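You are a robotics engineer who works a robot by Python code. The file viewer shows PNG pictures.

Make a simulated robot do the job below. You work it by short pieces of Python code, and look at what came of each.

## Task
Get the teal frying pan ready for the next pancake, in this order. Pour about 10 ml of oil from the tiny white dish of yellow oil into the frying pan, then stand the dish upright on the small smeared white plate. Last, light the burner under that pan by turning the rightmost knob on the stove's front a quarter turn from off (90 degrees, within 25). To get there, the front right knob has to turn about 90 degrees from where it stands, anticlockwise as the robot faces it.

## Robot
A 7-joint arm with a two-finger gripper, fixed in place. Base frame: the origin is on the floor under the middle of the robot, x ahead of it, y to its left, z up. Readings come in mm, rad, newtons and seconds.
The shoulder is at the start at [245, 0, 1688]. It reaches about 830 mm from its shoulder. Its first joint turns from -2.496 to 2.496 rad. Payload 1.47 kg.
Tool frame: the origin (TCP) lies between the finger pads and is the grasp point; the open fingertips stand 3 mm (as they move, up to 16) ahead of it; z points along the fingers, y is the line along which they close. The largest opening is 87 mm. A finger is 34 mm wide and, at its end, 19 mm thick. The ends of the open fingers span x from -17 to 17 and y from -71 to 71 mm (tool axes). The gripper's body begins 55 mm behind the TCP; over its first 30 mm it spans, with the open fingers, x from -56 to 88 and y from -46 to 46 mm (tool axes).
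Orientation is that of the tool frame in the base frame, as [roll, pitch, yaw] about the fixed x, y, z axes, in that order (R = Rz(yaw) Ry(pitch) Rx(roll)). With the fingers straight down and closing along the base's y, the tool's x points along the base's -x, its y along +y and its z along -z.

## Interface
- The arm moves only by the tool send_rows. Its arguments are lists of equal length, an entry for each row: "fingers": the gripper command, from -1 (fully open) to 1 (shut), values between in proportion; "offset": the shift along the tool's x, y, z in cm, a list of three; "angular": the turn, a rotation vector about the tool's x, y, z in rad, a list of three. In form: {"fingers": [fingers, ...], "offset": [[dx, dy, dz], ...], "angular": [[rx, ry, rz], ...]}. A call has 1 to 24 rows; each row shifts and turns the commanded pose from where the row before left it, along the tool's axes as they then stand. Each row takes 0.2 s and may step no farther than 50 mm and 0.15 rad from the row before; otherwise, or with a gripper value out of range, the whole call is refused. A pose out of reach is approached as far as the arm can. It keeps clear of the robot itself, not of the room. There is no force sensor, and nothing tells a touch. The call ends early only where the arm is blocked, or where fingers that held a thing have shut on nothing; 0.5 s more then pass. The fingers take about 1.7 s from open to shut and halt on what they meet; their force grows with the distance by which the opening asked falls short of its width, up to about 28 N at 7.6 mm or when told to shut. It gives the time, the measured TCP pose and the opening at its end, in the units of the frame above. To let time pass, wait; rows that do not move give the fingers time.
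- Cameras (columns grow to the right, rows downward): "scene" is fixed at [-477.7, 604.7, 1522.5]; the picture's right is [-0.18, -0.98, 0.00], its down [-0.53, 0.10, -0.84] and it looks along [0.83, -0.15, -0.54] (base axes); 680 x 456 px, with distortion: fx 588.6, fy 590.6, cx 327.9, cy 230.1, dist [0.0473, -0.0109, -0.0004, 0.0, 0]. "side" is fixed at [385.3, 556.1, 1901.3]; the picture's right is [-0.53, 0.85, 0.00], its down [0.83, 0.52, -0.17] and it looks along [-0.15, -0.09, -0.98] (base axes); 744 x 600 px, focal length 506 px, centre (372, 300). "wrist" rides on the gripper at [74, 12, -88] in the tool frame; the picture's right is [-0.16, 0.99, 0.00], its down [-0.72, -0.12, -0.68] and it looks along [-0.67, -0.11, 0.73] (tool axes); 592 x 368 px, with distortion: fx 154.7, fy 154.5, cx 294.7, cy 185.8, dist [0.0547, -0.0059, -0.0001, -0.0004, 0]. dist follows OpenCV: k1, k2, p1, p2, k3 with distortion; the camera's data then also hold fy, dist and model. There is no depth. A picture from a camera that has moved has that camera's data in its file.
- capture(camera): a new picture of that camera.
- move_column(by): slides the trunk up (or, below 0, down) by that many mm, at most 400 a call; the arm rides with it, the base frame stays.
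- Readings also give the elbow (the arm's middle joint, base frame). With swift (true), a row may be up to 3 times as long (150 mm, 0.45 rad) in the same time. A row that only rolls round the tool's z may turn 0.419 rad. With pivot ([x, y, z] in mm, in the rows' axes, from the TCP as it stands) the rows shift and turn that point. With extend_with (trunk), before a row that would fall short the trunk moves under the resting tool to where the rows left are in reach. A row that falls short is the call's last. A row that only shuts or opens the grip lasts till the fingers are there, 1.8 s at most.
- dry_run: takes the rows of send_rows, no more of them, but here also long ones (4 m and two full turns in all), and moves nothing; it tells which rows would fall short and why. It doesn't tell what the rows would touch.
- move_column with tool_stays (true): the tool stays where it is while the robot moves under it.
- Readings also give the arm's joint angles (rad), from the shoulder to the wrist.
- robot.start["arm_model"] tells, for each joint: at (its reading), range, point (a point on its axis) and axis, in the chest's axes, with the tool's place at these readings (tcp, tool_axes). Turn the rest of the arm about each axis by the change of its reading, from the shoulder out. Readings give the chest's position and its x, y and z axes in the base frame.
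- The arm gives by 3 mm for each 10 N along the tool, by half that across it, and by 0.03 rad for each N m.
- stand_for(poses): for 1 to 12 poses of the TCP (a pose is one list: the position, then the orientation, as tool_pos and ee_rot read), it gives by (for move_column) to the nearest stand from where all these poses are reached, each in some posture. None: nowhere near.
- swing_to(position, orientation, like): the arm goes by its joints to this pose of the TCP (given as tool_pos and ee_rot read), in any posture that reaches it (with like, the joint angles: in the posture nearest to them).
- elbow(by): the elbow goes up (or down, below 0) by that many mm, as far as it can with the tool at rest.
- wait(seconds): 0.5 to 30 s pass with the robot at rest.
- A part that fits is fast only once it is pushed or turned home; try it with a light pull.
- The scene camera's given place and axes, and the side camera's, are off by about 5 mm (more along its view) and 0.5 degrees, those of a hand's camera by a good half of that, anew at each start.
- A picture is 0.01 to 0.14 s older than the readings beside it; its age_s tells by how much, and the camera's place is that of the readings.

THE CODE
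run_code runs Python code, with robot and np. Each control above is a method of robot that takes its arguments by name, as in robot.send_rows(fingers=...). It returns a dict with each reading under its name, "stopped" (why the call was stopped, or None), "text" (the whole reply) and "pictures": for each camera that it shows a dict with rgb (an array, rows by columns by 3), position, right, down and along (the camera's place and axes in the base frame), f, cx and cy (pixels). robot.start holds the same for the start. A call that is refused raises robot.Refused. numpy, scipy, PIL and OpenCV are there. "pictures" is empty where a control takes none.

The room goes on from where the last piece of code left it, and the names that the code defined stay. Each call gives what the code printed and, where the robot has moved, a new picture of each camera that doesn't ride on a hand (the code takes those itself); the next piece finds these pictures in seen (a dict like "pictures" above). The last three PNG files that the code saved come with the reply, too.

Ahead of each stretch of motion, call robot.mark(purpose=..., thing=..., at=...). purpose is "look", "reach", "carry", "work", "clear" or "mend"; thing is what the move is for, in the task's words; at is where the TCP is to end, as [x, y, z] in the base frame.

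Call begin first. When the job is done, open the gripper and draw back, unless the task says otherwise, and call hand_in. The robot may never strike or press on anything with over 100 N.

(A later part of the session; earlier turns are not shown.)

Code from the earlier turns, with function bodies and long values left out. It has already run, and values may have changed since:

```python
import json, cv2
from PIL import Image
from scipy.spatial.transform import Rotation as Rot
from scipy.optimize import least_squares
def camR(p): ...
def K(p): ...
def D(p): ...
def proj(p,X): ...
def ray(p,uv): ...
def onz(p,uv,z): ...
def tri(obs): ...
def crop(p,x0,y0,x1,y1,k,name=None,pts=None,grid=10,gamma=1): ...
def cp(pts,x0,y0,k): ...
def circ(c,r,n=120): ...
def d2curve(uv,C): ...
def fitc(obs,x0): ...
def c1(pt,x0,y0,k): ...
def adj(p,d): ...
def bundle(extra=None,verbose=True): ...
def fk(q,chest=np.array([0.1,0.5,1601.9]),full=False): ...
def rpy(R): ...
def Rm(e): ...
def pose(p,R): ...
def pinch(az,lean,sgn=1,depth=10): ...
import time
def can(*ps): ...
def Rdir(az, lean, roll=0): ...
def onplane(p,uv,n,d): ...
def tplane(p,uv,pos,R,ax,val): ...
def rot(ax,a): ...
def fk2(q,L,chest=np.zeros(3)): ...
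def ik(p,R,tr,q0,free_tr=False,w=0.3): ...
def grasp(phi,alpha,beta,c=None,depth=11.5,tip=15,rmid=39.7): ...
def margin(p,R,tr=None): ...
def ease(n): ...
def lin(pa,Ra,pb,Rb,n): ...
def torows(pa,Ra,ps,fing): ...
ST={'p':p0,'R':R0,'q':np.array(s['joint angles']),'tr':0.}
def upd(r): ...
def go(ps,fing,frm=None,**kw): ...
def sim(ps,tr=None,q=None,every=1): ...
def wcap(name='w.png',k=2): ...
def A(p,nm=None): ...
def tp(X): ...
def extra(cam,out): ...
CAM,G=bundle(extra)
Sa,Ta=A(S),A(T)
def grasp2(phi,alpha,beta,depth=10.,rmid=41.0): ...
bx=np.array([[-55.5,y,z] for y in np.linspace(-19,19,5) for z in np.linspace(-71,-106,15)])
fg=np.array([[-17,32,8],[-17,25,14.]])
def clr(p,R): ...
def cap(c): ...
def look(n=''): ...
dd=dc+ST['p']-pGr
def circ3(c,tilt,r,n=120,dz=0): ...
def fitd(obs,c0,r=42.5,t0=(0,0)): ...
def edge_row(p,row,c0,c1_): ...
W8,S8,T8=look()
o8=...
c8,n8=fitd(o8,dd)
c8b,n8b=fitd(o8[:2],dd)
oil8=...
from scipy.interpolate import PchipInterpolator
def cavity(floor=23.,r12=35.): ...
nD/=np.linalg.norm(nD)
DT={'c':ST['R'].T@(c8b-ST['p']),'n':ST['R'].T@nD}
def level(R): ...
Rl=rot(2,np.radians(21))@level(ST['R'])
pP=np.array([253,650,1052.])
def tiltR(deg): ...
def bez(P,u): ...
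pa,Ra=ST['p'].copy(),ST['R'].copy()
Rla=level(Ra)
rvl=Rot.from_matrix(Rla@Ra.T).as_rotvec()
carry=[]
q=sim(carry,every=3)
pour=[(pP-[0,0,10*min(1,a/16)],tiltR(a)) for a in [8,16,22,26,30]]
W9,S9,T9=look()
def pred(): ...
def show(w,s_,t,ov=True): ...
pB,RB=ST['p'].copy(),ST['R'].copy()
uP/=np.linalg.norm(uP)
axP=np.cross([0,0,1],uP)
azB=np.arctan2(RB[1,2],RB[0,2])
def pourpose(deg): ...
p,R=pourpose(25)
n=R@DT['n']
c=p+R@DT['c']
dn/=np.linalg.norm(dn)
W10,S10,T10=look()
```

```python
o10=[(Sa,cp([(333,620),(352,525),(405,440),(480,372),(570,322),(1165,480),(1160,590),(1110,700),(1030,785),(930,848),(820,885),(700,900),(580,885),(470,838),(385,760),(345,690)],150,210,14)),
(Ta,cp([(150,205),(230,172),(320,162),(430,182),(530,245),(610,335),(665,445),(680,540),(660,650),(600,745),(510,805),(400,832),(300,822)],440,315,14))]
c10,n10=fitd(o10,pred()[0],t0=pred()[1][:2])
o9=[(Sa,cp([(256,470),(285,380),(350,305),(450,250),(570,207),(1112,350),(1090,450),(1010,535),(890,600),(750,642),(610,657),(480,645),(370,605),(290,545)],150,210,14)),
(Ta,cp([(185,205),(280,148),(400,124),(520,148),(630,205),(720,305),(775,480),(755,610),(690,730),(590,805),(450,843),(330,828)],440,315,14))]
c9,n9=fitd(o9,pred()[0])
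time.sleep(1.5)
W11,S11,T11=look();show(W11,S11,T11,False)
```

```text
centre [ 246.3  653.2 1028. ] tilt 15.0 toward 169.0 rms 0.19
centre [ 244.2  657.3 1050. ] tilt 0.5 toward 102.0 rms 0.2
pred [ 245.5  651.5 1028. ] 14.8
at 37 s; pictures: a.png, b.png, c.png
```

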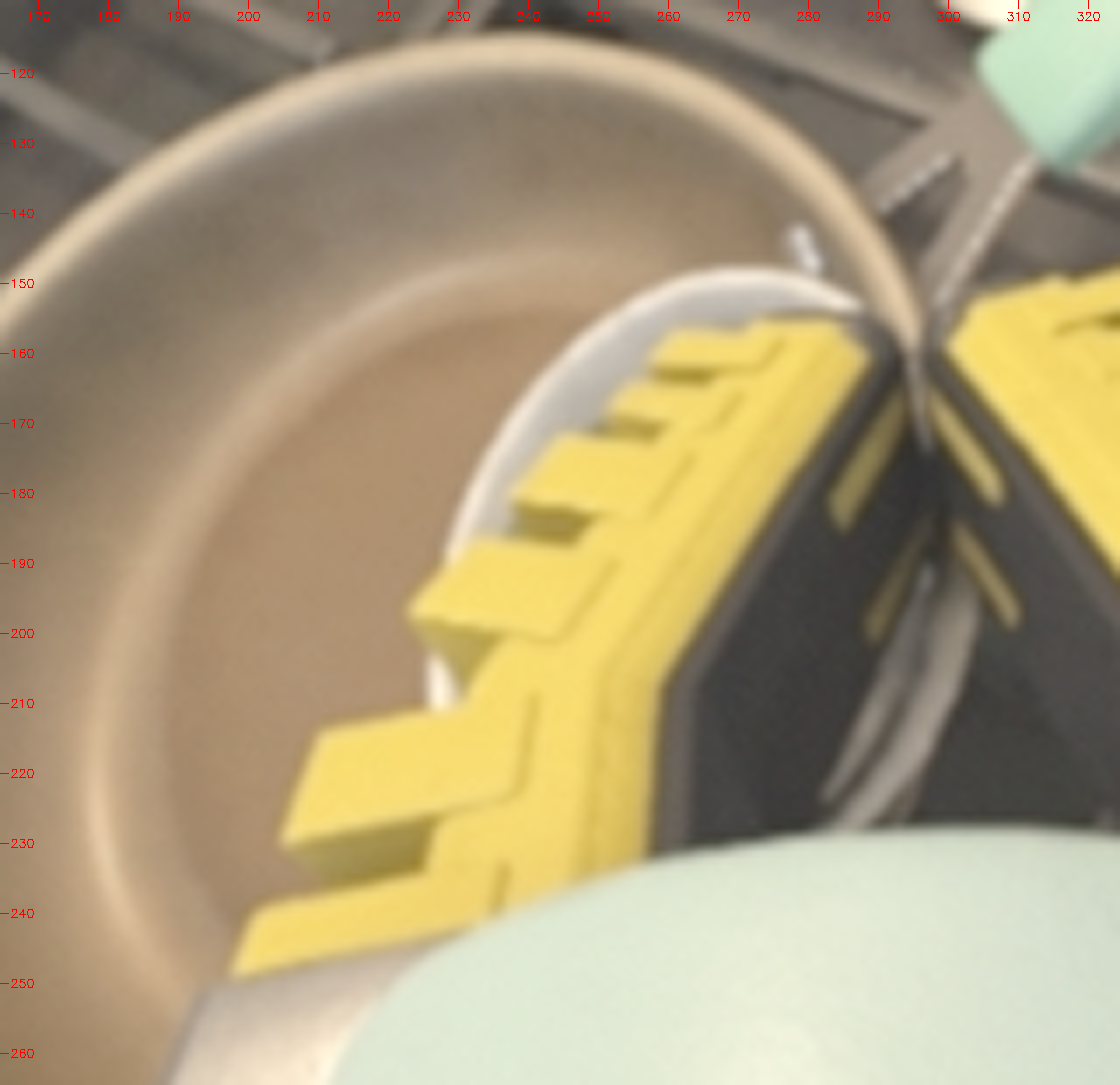

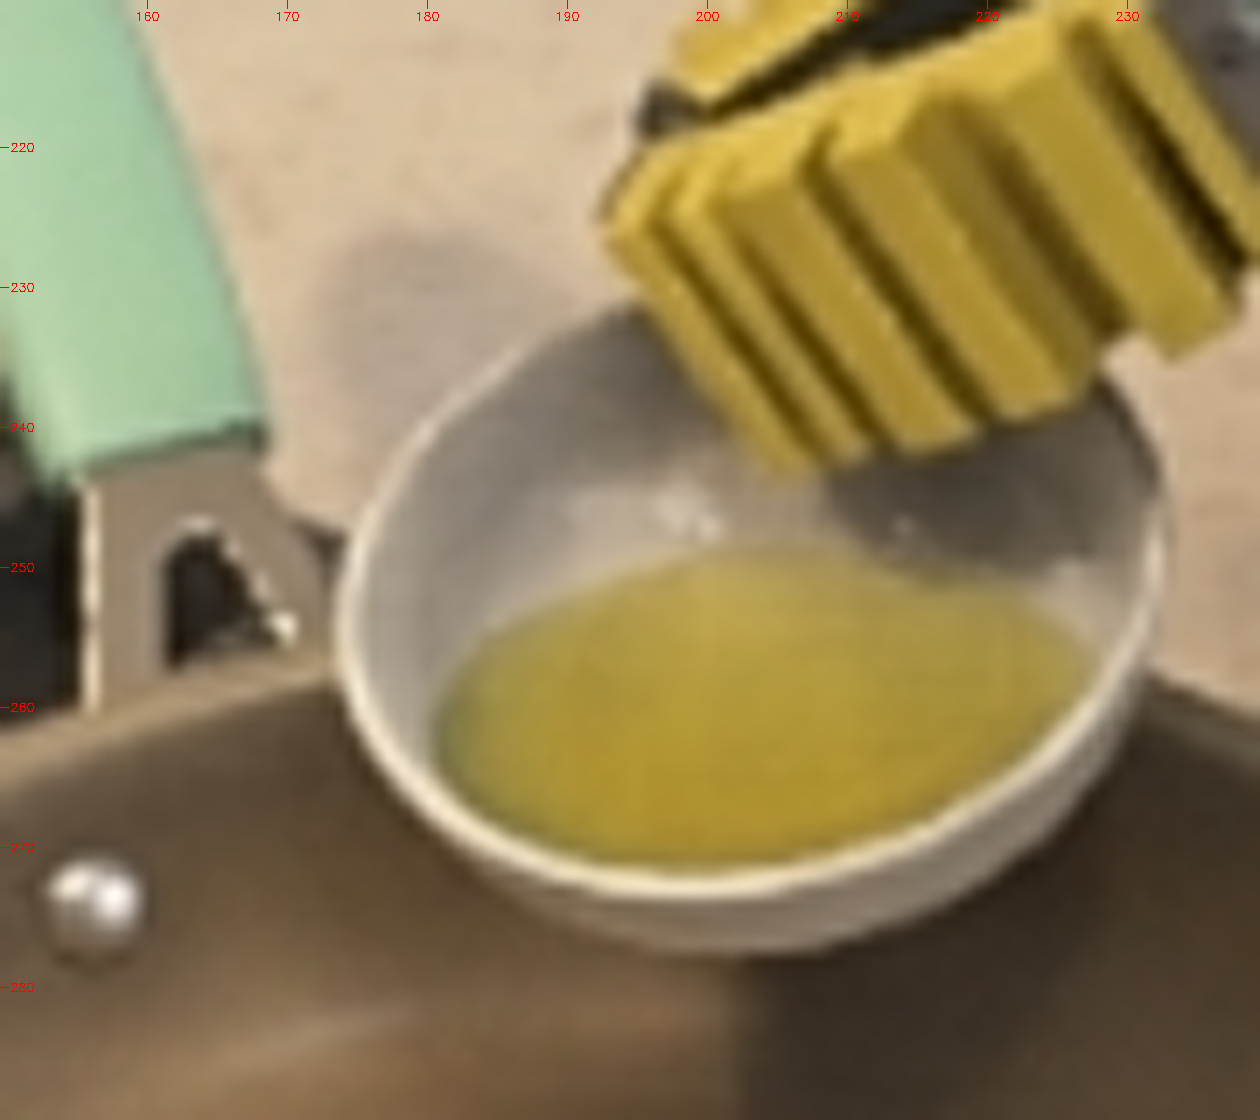

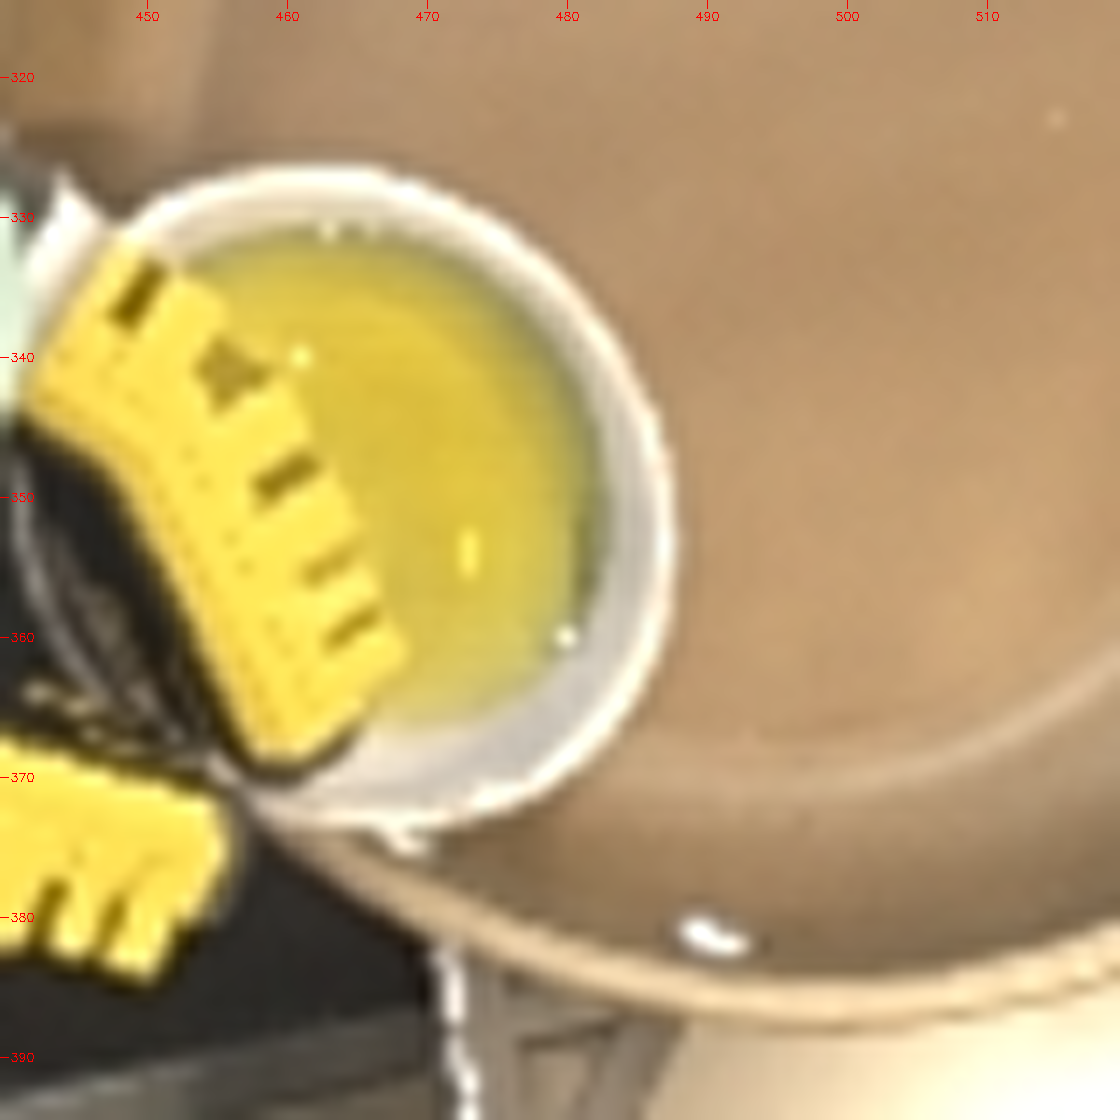

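```python
def prof(obs,c,n,z):
    for p,uv in obs:
        X=onz(p,uv,z)-c;d=-X@n;r=np.linalg.norm(X+d[:,None]*n,axis=1);print('  ',[(float(a),float(b)) for a,b in sorted(zip(d.round(1),r.round(1)))])
oil10=[(Sa,cp([(430,760),(440,700),(490,635),(570,590),(670,556),(770,544),(870,550),(1020,590),(1085,640),(460,800)],150,210,14)),(Ta,cp([(195,265),(270,232),(350,226),(440,250),(520,310),(585,400),(615,510),(590,615),(520,695),(430,730)],440,315,14))]
for z in [1014,1015,1016,1017]: print(z);prof(oil10,c10,n10,z)
r=go([pourpose(15+6.5*u) for u in ease(7)]+[pourpose(21.5)]*4,1,frm=pourpose(15))
W12,S12,T12=look()
def show(w,s_,t):
    c,tl=pred();print('pred',c.round(1),np.degrees(np.linalg.norm(tl)).round(1),[round(float(edge_row(w,r_,c,c+16)),2) for r_,c in [(178,224),(188,219),(207,217)]])
    crop(w,165,110,325,265,6,'a.png',gamma=.7)
    crop(s_,135,220,255,345,10,'b.png')
    crop(t,435,285,535,385,11,'c.png')
show(W12,S12,T12)
```

```text
1014
   [(8.1, 36.7), (9.8, 36.7), (12.5, 34.3), (15.5, 31.0), (15.6, 31.7), (17.6, 26.8), (17.8, 26.2), (19.3, 23.1), (19.7, 20.0), (19.9, 20.6)]
   [(4.7, 36.8), (5.0, 37.2), (5.4, 37.0), (6.5, 37.0), (7.5, 37.5), (8.4, 36.3), (10.5, 36.1), (10.9, 35.0), (14.0, 33.2), (16.9, 29.2)]
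1015
   [(6.7, 37.0), (8.5, 36.8), (11.2, 34.1), (14.2, 30.5), (14.2, 31.9), (16.3, 26.0), (16.5, 26.0), (17.9, 22.0), (18.3, 19.1), (18.6, 19.4)]
   [(3.8, 36.3), (4.1, 36.8), (4.5, 36.5), (5.6, 36.6), (6.5, 37.1), (7.5, 36.1), (9.6, 35.8), (10.0, 34.8), (13.1, 33.1), (15.9, 29.2)]
1016
   [(5.4, 37.4), (7.2, 37.0), (9.8, 34.0), (12.8, 30.0), (12.9, 32.1), (15.0, 25.1), (15.2, 25.9), (16.6, 20.9), (17.0, 18.2), (17.2, 18.2)]
   [(2.9, 35.8), (3.2, 36.4), (3.6, 36.1), (4.6, 36.3), (5.6, 36.7), (6.6, 35.8), (8.7, 35.5), (9.1, 34.7), (12.2, 32.9), (15.0, 29.3)]
1017
   [(4.1, 37.9), (5.9, 37.2), (8.5, 33.9), (11.5, 29.5), (11.6, 32.4), (13.6, 24.4), (13.9, 25.8), (15.3, 19.9), (15.7, 17.3), (15.9, 17.0)]
   [(2.0, 35.4), (2.3, 36.0), (2.7, 35.6), (3.7, 35.9), (4.7, 36.3), (5.7, 35.6), (7.8, 35.3), (8.1, 34.6), (11.3, 32.8), (14.1, 29.3)]
None t 38.9 [288.0, 649.6, 1043.2] [3.117, -1.102, 1.512] w 0.1 [-0.869, 0.59, -0.428, 0.084, -0.157, -0.325, -2.826] elbow [299.4, 309.7, 1082.3] tr -526.1
err [0.1 2.1 0.8] [-0.01  0.21 -0.11]
pred [ 247.9  651.9 1022.8] 21.3 [226.22, 222.39, 219.89]
at 39 s; pictures: scene, side, a.png, b.png, c.png
```

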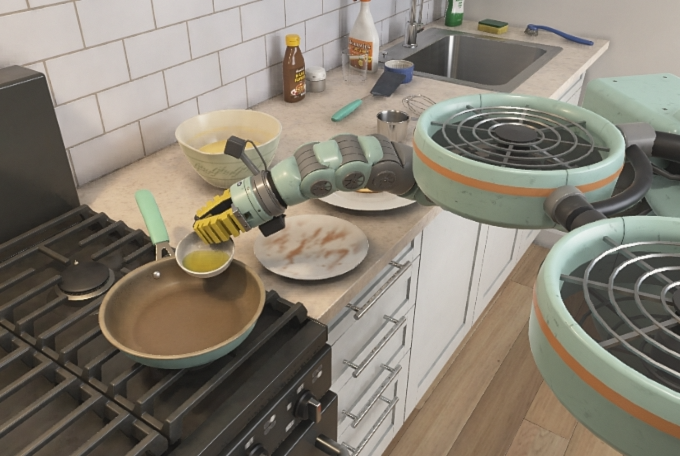

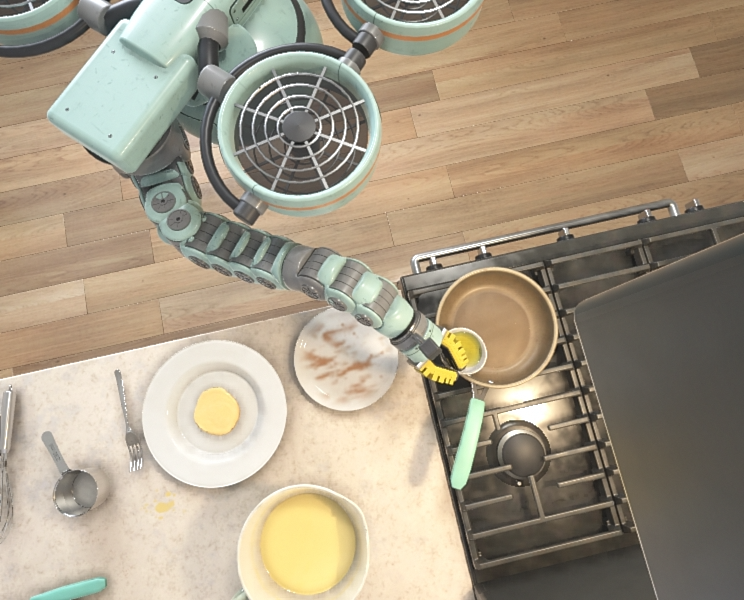

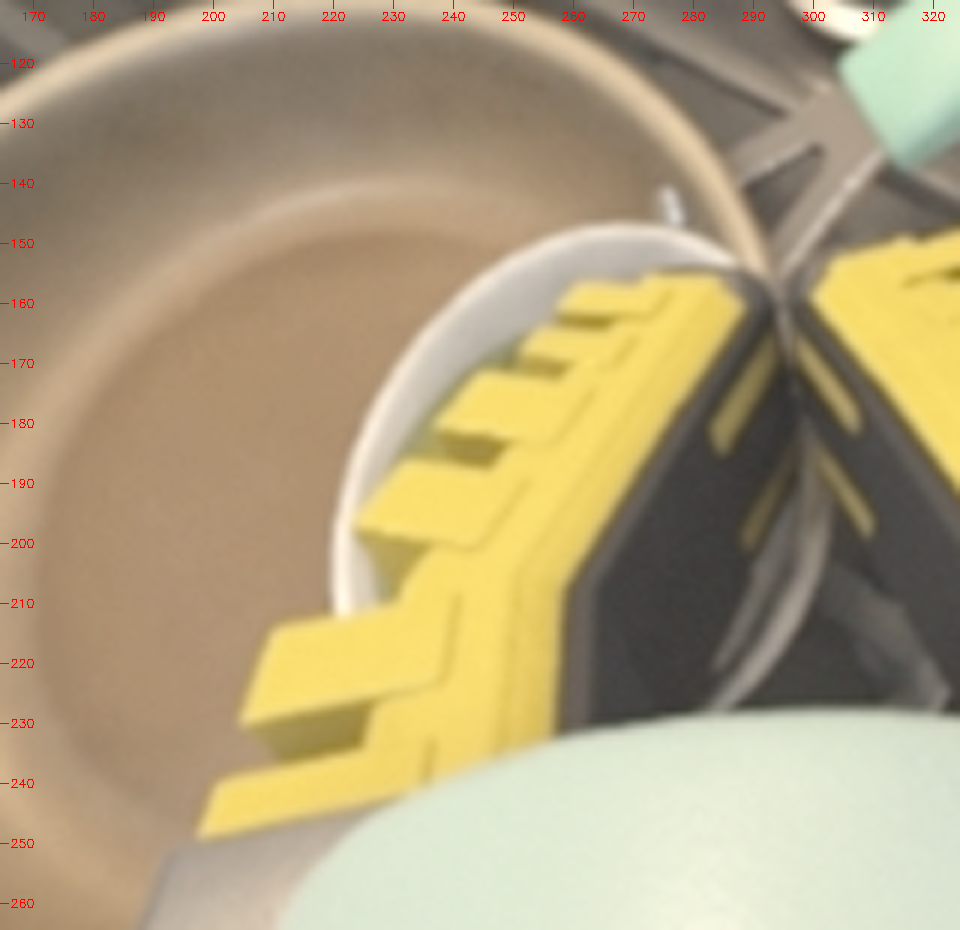

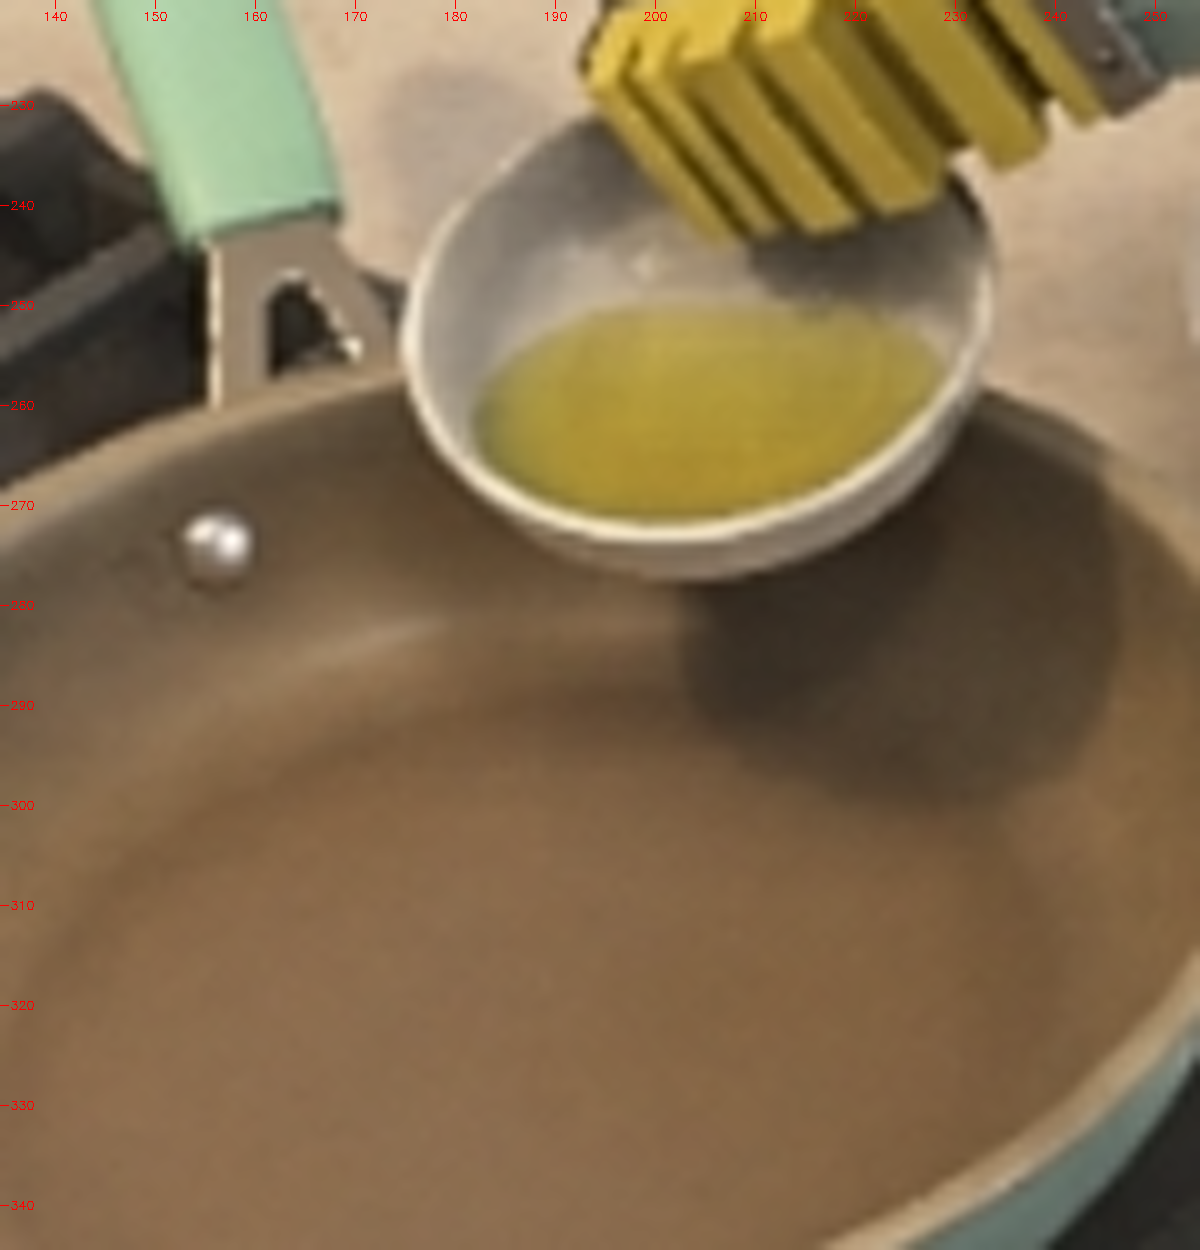

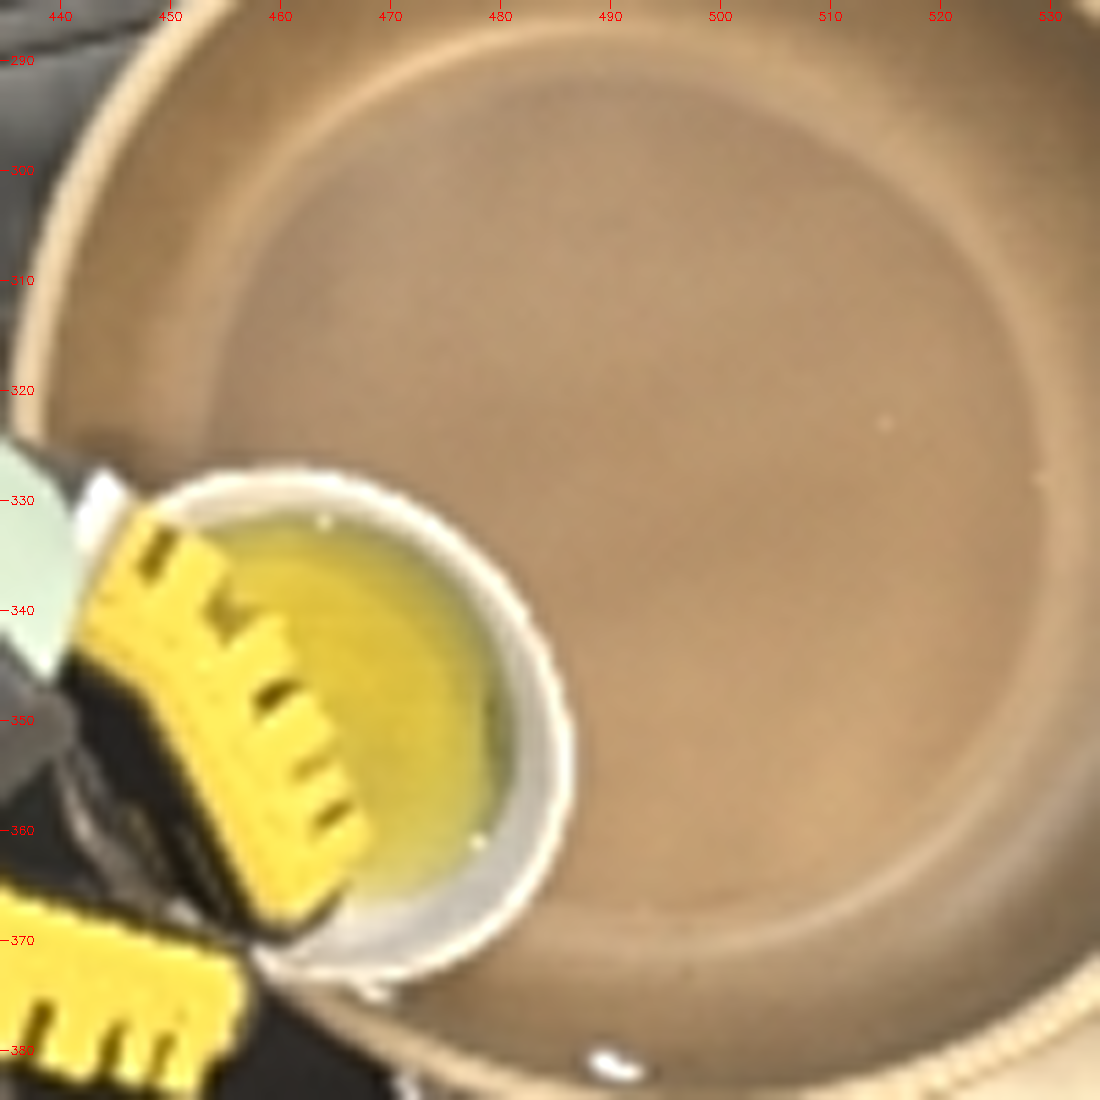

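```python
_pp=pourpose
OFF=np.array([-2,6,14.])
def pp2(deg):
    p,R=_pp(deg);return p+OFF,R
robot.mark(purpose='mend',thing='tiny white dish of oil, clear of the pan rim',at=[float(v) for v in pp2(21.5)[0]])
r=go(lin(*_pp(21.5),*pp2(21.5),7),1,frm=_pp(21.5))
W13,S13,T13=look();show(W13,S13,T13)
```

```text
None t 41.0 [285.1, 654.7, 1057.6] [3.117, -1.102, 1.514] w 0.1 [-0.979, 0.597, -0.358, 0.084, -0.129, -0.333, -2.868] elbow [290.7, 316.3, 1095.2] tr -526.0
err [-0.8  1.2  1.2] [-0.01  0.21  0.01]
pred [ 245.   656.9 1037.2] 21.3 [229.65, 225.71, 222.97]
at 42 s; pictures: scene, side, a.png, b.png, c.png
```

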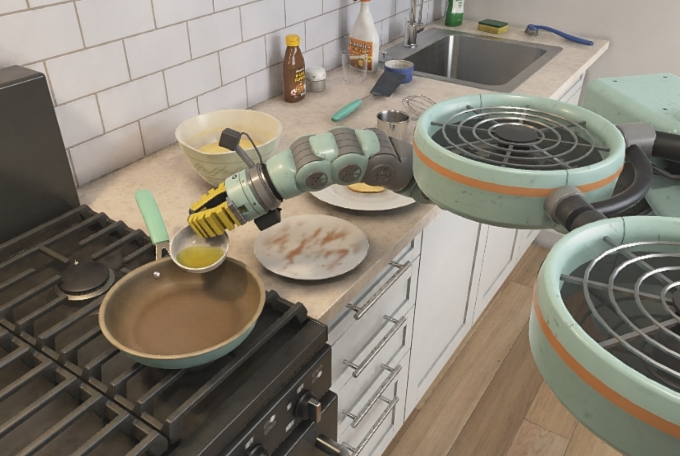

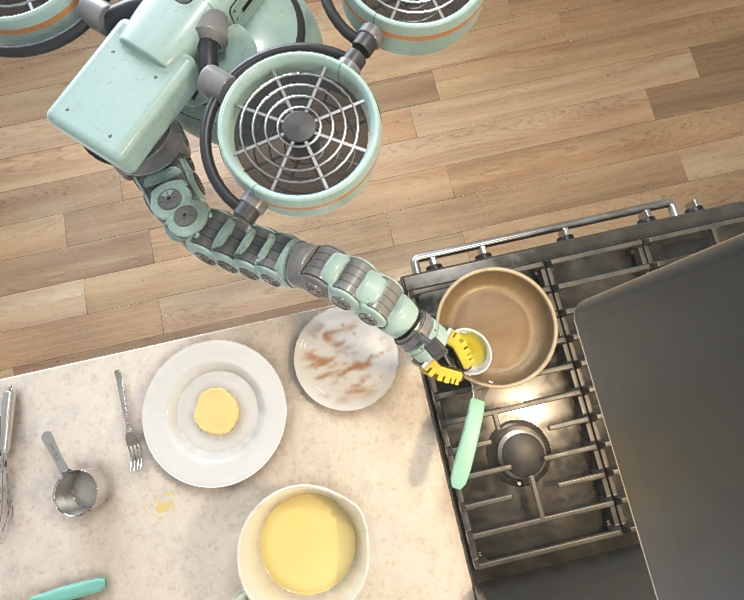

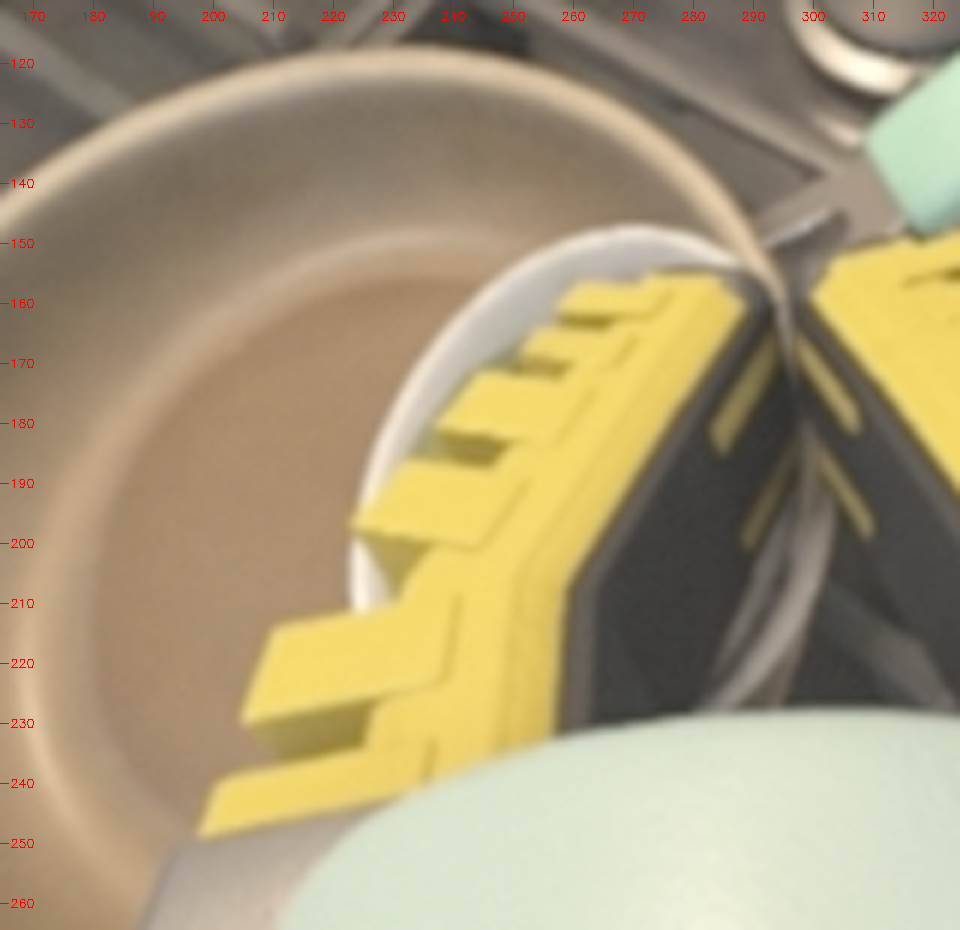

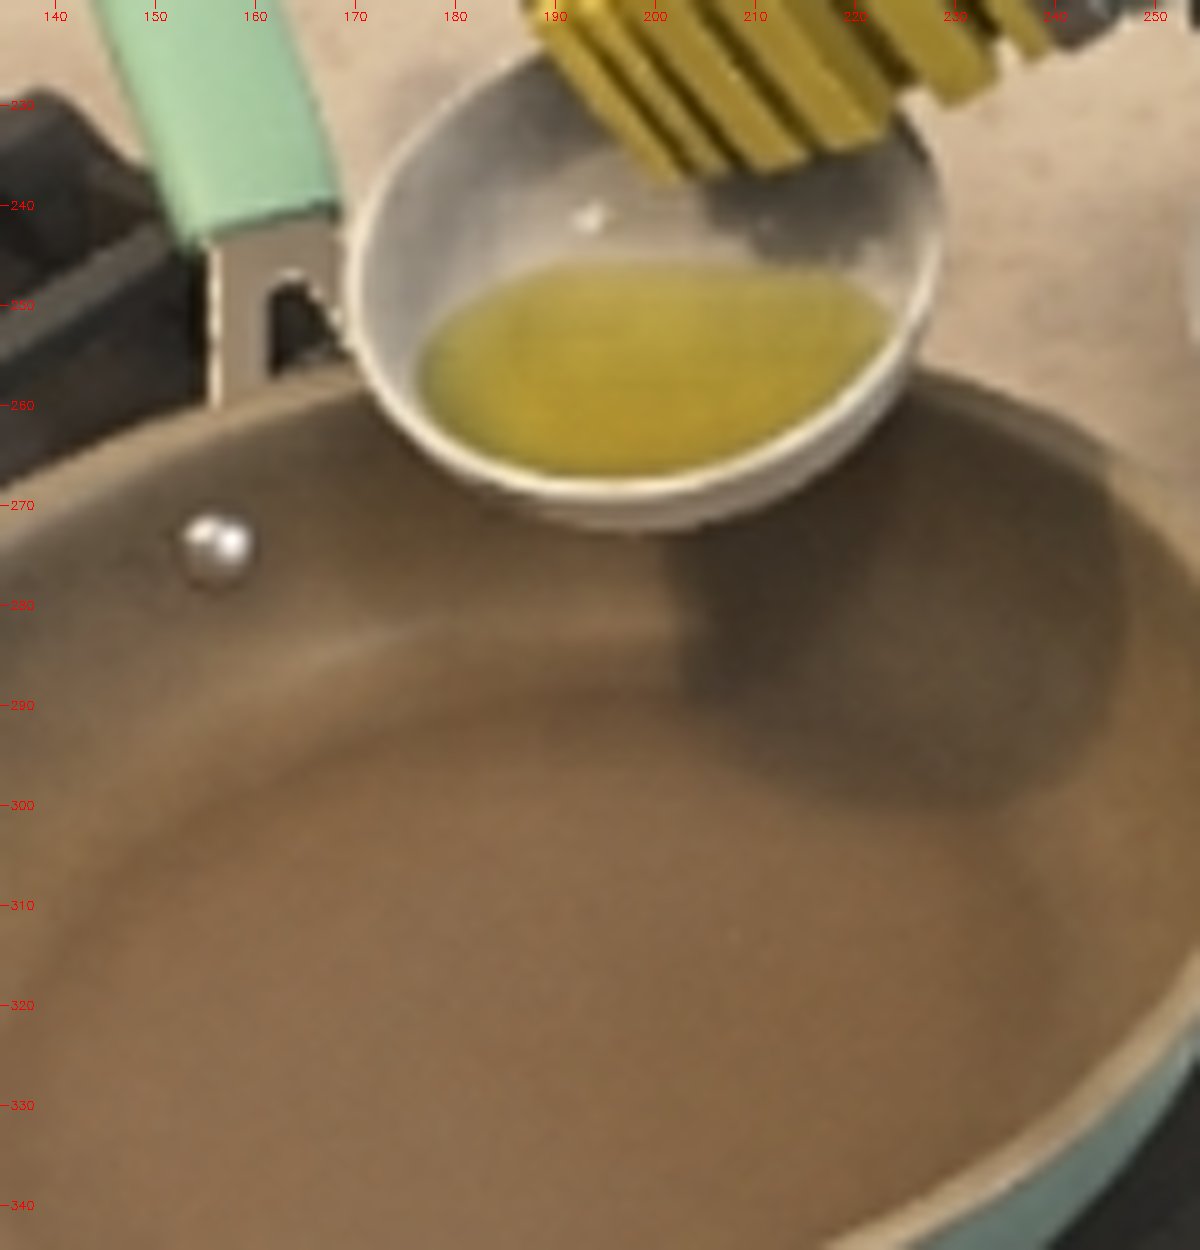

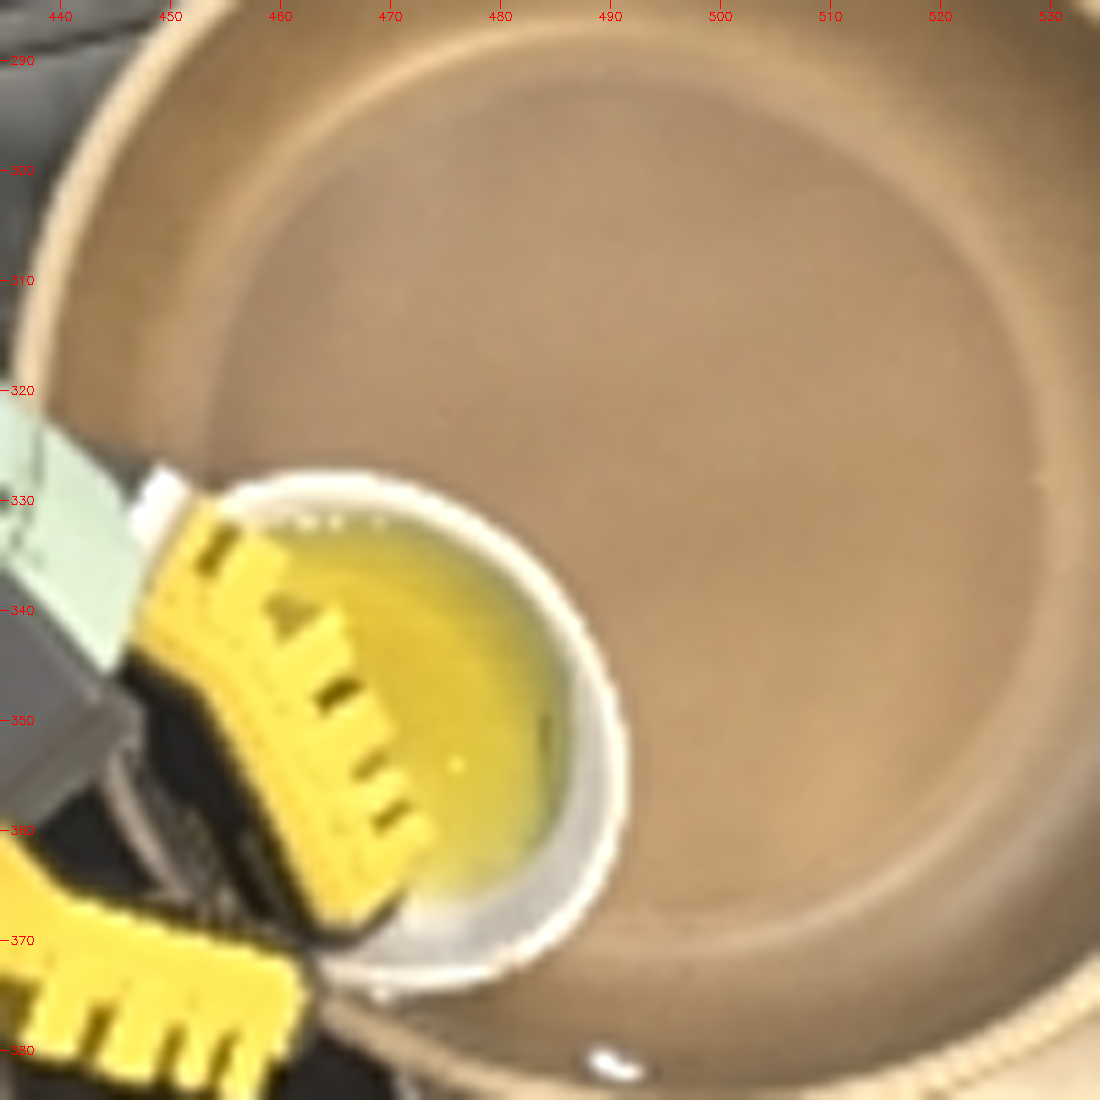

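```python
from scipy.ndimage import map_coordinates,gaussian_filter
def edges(img,C,rng=3,sign=-1,thr=8,ok=None):
    tg=np.roll(C,-1,0)-np.roll(C,1,0);N=np.c_[tg[:,1],-tg[:,0]];N/=np.linalg.norm(N,axis=1)[:,None]
    if ((C-C.mean(0))*N).sum()<0:N=-N
    t=np.arange(-rng,rng+.01,.1);out=[]
    for i,(c,n) in enumerate(zip(C,N)):
        if ok is not None and not ok[i]: continue
        P=c+t[:,None]*n;v=map_coordinates(img,[P[:,1],P[:,0]],order=3,prefilter=False);g=sign*np.gradient(v,t);j=g.argmax()
        if g[j]>thr and 2<j<len(t)-3: out.append(P[j])
    return np.array(out)
def fingermask(cam,p,R,C):
    pts=np.array([[x,y,z] for x in [-19,19] for y,z in [(3,3),(-8,10),(-28,13),(-50,-25),(-54,-50),(-50,-75),(50,-75),(48,-25),(25,13)]])@R.T+p
    h=cv2.convexHull(proj(cam,pts).astype(np.float32));return np.array([cv2.pointPolygonTest(h,(float(u),float(v)),True)<-2 for u,v in C])
def tl_of(n):
    ax=np.cross([0,0,1],n);return ax/max(np.linalg.norm(ax),1e-9)*np.arccos(np.clip(n[2],-1,1))
def autorim(w,s_,t):
    p,R=w['tp'],w['tR'];c=p+R@DT['c'];n=R@DT['n']
    for rng in [3.5,1.8]:
        obs=[]
        for cam,im in [(Sa,s_),(Ta,t)]:
            C=proj(cam,circ3(c,tl_of(n),42.5,90));e=edges(im['rgb'][...,2].astype(float),C,rng,-1,9,fingermask(cam,p,R,C))
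            if len(e): obs.append((cam,e))
        f=lambda x:np.concatenate([d2curve(uv,proj(cam,circ3(x[:3],x[3:5],42.5))) for cam,uv in obs])
        q=least_squares(f,np.r_[c,tl_of(n)[:2]],x_scale=[1,1,1,.02,.02],loss='soft_l1',f_scale=.3);c=q.x[:3];n=Rot.from_rotvec([*q.x[3:5],0]).apply([0,0,1])
    print('rim',c.round(1),np.degrees(np.arccos(n[2])).round(2),np.degrees(np.arctan2(n[1],n[0])).round(),[len(o[1]) for o in obs],np.std(q.fun).round(2));return c,n
# inside: depth as a function of radius
def depth(r,th):
    return PchipInterpolator([0,15,24,30,35,38,39.8,42],[th[0],th[0],th[0]-th[1],th[2],th[3],th[4],0,-12])(np.minimum(r,42))
gg=np.arange(-40,40.1,.5);GX,GY=np.meshgrid(gg,gg);GR=np.hypot(GX,GY);mk=GR<39.8;GX,GR=GX[mk],GR[mk]
def vol(h,tilt,th): # h: level below rim centre
    return np.clip(depth(GR,th)-(h/np.cos(tilt)-GX*np.tan(tilt)),0,None).sum()*.25/1000
from scipy.optimize import brentq
def lev(V,tilt,th): return brentq(lambda h:vol(h,tilt,th)-V,0,40)
def outline(c,n,h,th,N=90):
    tilt=np.arccos(n[2]);dn=np.array([0,0,-1.])+n*n[2];dn/=np.linalg.norm(dn);hz=dn*[1,1,0];hz/=np.linalg.norm(hz)
    x0=min(25,np.degrees(tilt)*.9);o=c+x0*dn-n*(h/np.cos(tilt)-x0*np.tan(tilt));a=np.linspace(0,2*np.pi,N,endpoint=False);t=np.arange(0,75,.5)
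    U=np.c_[np.cos(a),np.sin(a),0*a];X=o+U[:,None]*t[None,:,None]-c;d=-X@n;g=depth(np.linalg.norm(X+d[...,None]*n,axis=2),th)-d
    j=np.maximum((g<0).argmax(1),1);i=np.arange(N);tt=t[j-1]+.5*g[i,j-1]/(g[i,j-1]-g[i,j]);return o+U*tt[:,None]
def yel(im):
    x=im['rgb'].astype(float);return gaussian_filter(255*(x[...,1]-x[...,2])/(x[...,1]+10),.5)
def autooil(w,s_,t,c,n,h,th,rng=3):
    X=outline(c,n,h,th);obs=[]
    for cam,im in [(Sa,s_),(Ta,t)]:
        C=proj(cam,X);inner=proj(cam,circ3(c,tl_of(n),39.8)).astype(np.float32)
        ok=fingermask(cam,w['tp'],w['tR'],C)&np.array([cv2.pointPolygonTest(inner,(float(u),float(v)),True)>1.5 for u,v in C])
        e=edges(yel(im),C,rng,-1,9,ok)
        if len(e):obs.append((cam,e))
    return obs
TH=np.array([20,1.2,16,11,5.5]);FR=[]
for fr in [(W9,S9,T9),(W11,S11,T11),(W12,S12,T12),(W13,S13,T13)]:
    c,n=autorim(*fr);FR.append((fr,c,n,autooil(*fr,c,n,14,TH)))
def fitall(FR):
    def f(x):
        return np.concatenate([d2curve(uv,proj(cam,outline(c,n,lev(x[5],np.arccos(n[2]),x[:5]),x[:5]))) for _,c,n,obs in FR for cam,uv in obs])
    return least_squares(f,np.r_[TH,18],loss='soft_l1',f_scale=.4,diff_step=1e-3)
q=fitall(FR);print(q.x.round(2),np.std(q.fun));TH=q.x[:5];V0=q.x[5]
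ims=[]
for fr,c,n,obs in FR:
    h=lev(V0,np.arccos(n[2]),TH);print(h,39.8*np.sin(np.arccos(n[2])));X=outline(c,n,h,TH)
    ims.append(np.vstack([crop(fr[1],160,215,240,285,5,pts=[obs[0][1],proj(Sa,X),proj(Sa,circ3(c,tl_of(n),42.5,40))],grid=0),crop(fr[2],425,315,505,385,5,pts=[obs[1][1],proj(Ta,X),proj(Ta,circ3(c,tl_of(n),42.5,40))],grid=0)]))
Image.fromarray(np.hstack(ims)).save('a.png')
print([(a,round(V0-vol(40.3*np.sin(np.radians(a)),np.radians(a),TH),1)) for a in range(19,38)])
```

```text
rim [ 244.1  657.6 1050.3] 1.84 121.0 [47, 54] 0.17
rim [ 246.3  653.3 1028.2] 15.95 167.0 [56, 49] 0.12
rim [ 248.2  651.8 1026.7] 16.71 174.0 [48, 45] 0.57
rim [ 245.8  658.4 1038.8] 20.17 170.0 [54, 46] 0.25
[21.86  0.97 18.2  12.93  4.3  17.1 ] 0.282472861265137
15.266590940068468 1.2745932321584625
15.82007363265844 10.937850164119615
15.881628898269017 11.440541190916333
16.215153046491793 13.722633767858929
[(19, np.float64(-9.7)), (20, np.float64(-7.7)), (21, np.float64(-5.8)), (22, np.float64(-4.0)), (23, np.float64(-2.3)), (24, np.float64(-0.8)), (25, np.float64(0.6)), (26, np.float64(1.9)), (27, np.float64(3.0)), (28, np.float64(4.1)), (29, np.float64(5.1)), (30, np.float64(6.1)), (31, np.float64(6.9)), (32, np.float64(7.7)), (33, np.float64(8.5)), (34, np.float64(9.1)), (35, np.float64(9.8)), (36, np.float64(10.4)), (37, np.float64(10.9))]
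at 42 s; pictures: a.png
```

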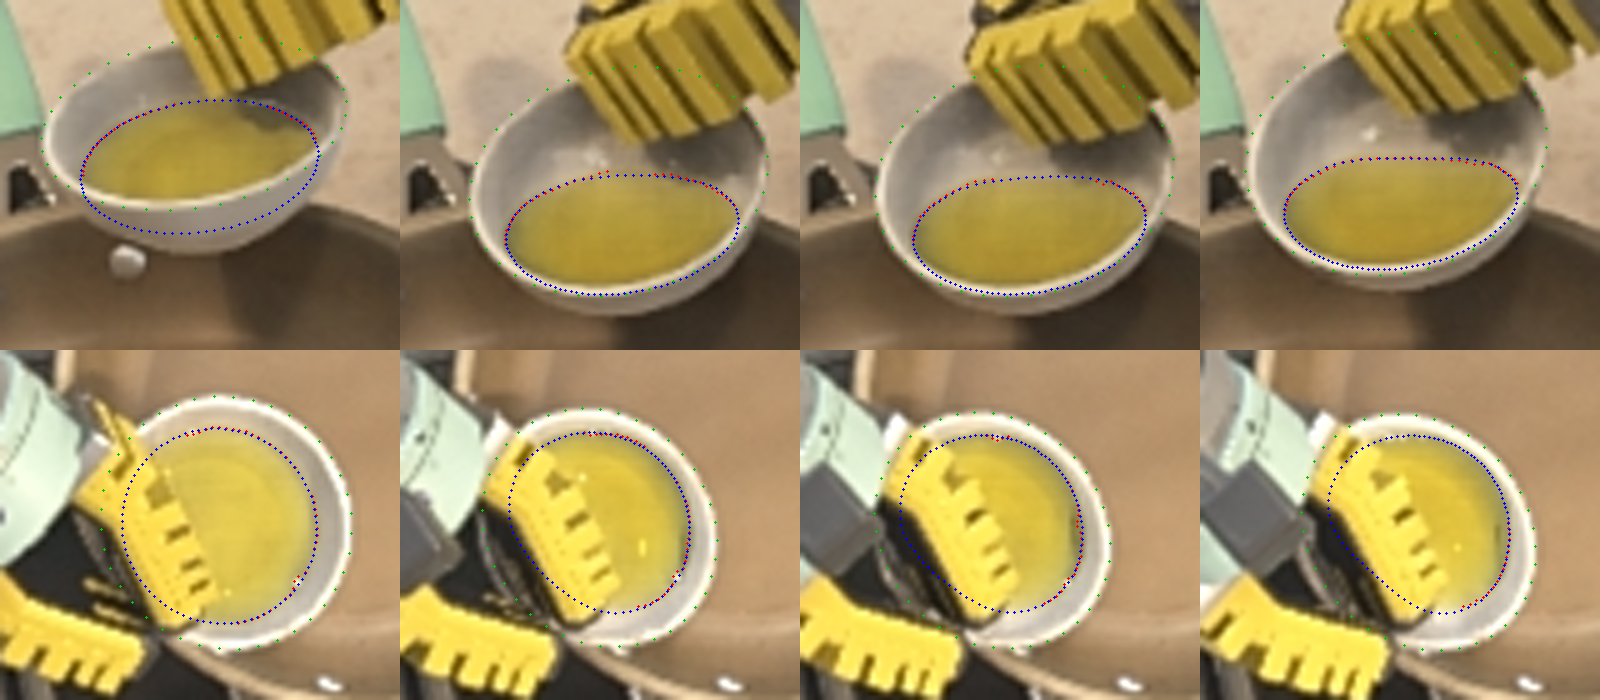

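```python
c,n=FR[-1][1:3];DT={'c':ST['R'].T@(c-ST['p']),'n':ST['R'].T@n}
pC,RC=ST['p'].copy(),ST['R'].copy();t0=np.degrees(np.arccos(n[2]));azC=np.arctan2(RC[1,2],RC[0,2])
def pp3(deg,skew=0,keep=1.,dz=6):
    ax=rot(2,np.radians(skew))@(tl_of(n)/np.linalg.norm(tl_of(n)))
    g=lambda a:np.degrees(np.arccos((Rot.from_rotvec(ax*a).as_matrix()@n)[2]))-deg
    a=brentq(g,-.2,.8);R=Rot.from_rotvec(ax*a).as_matrix()@RC
    R=rot(2,keep*(azC-np.arctan2(R[1,2],R[0,2])))@R
    return pC+np.array([0,3,dz])*(deg-t0)/15,R
pc=G['pan'][:3]
def dishclear(p,R):
    n=R@DT['n'];c=p+R@DT['c'];X=np.concatenate([circ3(c,tl_of(n),r,60,-d) for d,r in [(0,42.5),(6,41.5),(12,39.5),(16,37.4),(20,34),(24,30),(27.5,26),(27.5,20),(27.5,12)]]+[fg@R.T+p,bx@R.T+p])
    rr=np.linalg.norm(X[:,:2]-pc[:2],axis=1);dn=np.array([0,0,-1.])+n*n[2];dn/=np.linalg.norm(dn);lip=c+42*dn
    return round(np.hypot(np.maximum(abs(rr-106)-4,0),X[:,2]-1001).min(),1),lip.round(),round(np.linalg.norm(lip[:2]-pc[:2]))
for skew,keep in [(0,1),(0,.7),(20,1),(20,.7),(35,1),(35,.6)]:
    ps=[pp3(a,skew,keep) for a in [22,25,28,31,33,35,37,39]];print('==',skew,keep,dishclear(*ps[0]),dishclear(*ps[5]))
    sim(ps[:6],every=9);print(robot.dry_run(**torows(pC,RC,ps,1))['text'])
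```

```text
== 0 1 (np.float64(14.0), array([ 208.,  664., 1023.]), 39) (np.float64(6.9), array([ 217.,  657., 1011.]), 51)
0 [ 285.  655. 1058.] [-0.98  0.6  -0.36  0.08 -0.12 -0.33 -2.9 ] 0.0 clear 147
5 [ 285.  658. 1064.] [-0.88  0.64 -0.43  0.03 -0.13 -0.3  -3.  ] 14.2 clear 165
every row is in reach
== 0 0.7 (np.float64(14.0), array([ 208.,  665., 1023.]), 39) (np.float64(7.6), array([ 217.,  660., 1011.]), 49)
0 [ 285.  655. 1058.] [-0.98  0.6  -0.36  0.08 -0.13 -0.33 -2.89] 0.0 clear 147
5 [ 285.  658. 1064.] [-0.94  0.64 -0.4   0.03 -0.15 -0.3  -3.  ] 7.0 clear 167
every row is in reach
== 20 1 (np.float64(13.8), array([ 208.,  663., 1023.]), 39) (np.float64(6.6), array([ 217.,  656., 1011.]), 51)
0 [ 285.  655. 1058.] [-0.96  0.6  -0.37  0.09 -0.14 -0.33 -2.89] 0.0 clear 145
5 [ 285.  658. 1064.] [-0.83  0.64 -0.45  0.02 -0.12 -0.26 -3.  ] 0.2 clear 163
every row is in reach
== 20 0.7 (np.float64(13.8), array([ 208.,  664., 1023.]), 39) (np.float64(7.1), array([ 217.,  658., 1011.]), 50)
0 [ 285.  655. 1058.] [-0.97  0.6  -0.37  0.09 -0.14 -0.33 -2.89] 0.0 clear 145
5 [ 285.  658. 1064.] [-0.89  0.61 -0.43  0.07 -0.24 -0.29 -3.  ] 0.0 clear 148
every row is in reach
== 35 1 (np.float64(13.6), array([ 208.,  662., 1023.]), 40) (np.float64(6.9), array([ 218.,  654., 1012.]), 52)
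0 [ 285.  655. 1058.] [-0.95  0.59 -0.38  0.09 -0.15 -0.33 -2.89] 0.0 clear 143
5 [ 285.  658. 1064.] [-0.82  0.58 -0.47  0.08 -0.29 -0.27 -3.  ] 0.0 clear 133
every row is in reach
== 35 0.6 (np.float64(13.7), array([ 208.,  663., 1023.]), 39) (np.float64(7.4), array([ 218.,  657., 1012.]), 51)
0 [ 285.  655. 1058.] [-0.96  0.59 -0.38  0.09 -0.16 -0.33 -2.88] 0.0 clear 143
5 [ 285.  658. 1064.] [-0.87  0.57 -0.45  0.1  -0.37 -0.29 -2.97] 0.0 clear 129
every row is in reach
at 42 s; pictures: scene, side
```

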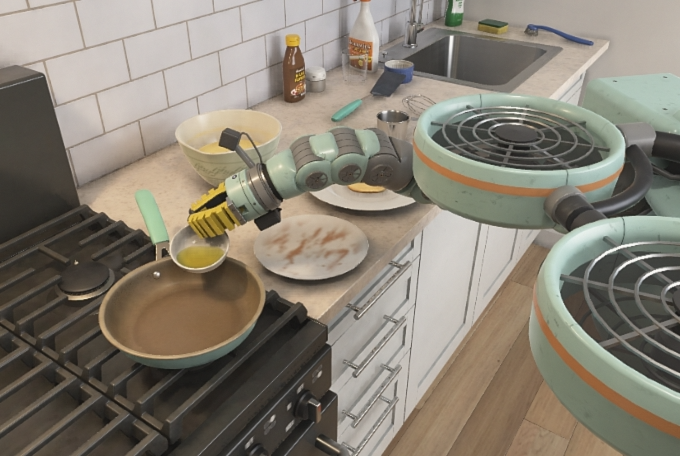

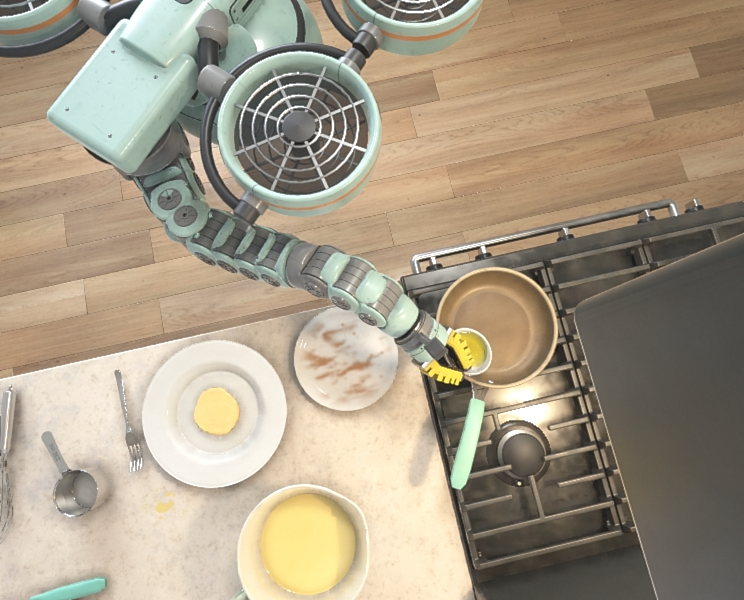

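```python
P3=lambda a:pp3(a,35,.75,8)
robot.mark(purpose='work',thing='pour about 10 ml of oil into the frying pan',at=[float(v) for v in P3(34)[0]])
nC=n.copy()
r=go([P3(t0+(28-t0)*u) for u in ease(8)]+[P3(28)]*3,1,frm=(pC,RC))
F14=look();show(*F14)
def meas(fr,h0=None):
    c,n_=autorim(*fr);tl=np.arccos(n_[2]);h0=h0 or 39.8*np.sin(tl)-1
    obs=autooil(*fr,c,n_,h0,TH,4)
    q=least_squares(lambda x:np.concatenate([d2curve(uv,proj(cam,outline(c,n_,x[0],TH))) for cam,uv in obs]),[h0],loss='soft_l1',f_scale=.4,diff_step=1e-3)
    print('level',q.x.round(2),'lip',round(39.8*np.sin(tl),2),'left',round(vol(q.x[0],tl,TH),1),'poured',round(V0-vol(q.x[0],tl,TH),1),[len(o[1]) for o in obs],np.std(q.fun).round(2));return c,n_,q.x[0],obs
M14=meas(F14)
```

```text
None t 44.7 [284.6, 655.9, 1061.3] [2.766, -1.153, 1.877] w 0.1 [-0.89, 0.588, -0.426, 0.084, -0.232, -0.302, -2.92] elbow [294.3, 314.7, 1081.5] tr -526.0
err [-0.5 -0.4 -0.5] [-0.06 -0.1  -0.04]
pred [ 248.2  659.3 1037.4] 28.1 [230.16, 226.14, 223.23]
rim [ 248.5  658.3 1037.3] 27.68 -177.0 [48, 41] 0.34
level [18.65] lip 18.49 left 13.5 poured 3.6 [34, 16] 0.27
at 46 s; pictures: scene, side, a.png, b.png, c.png
```

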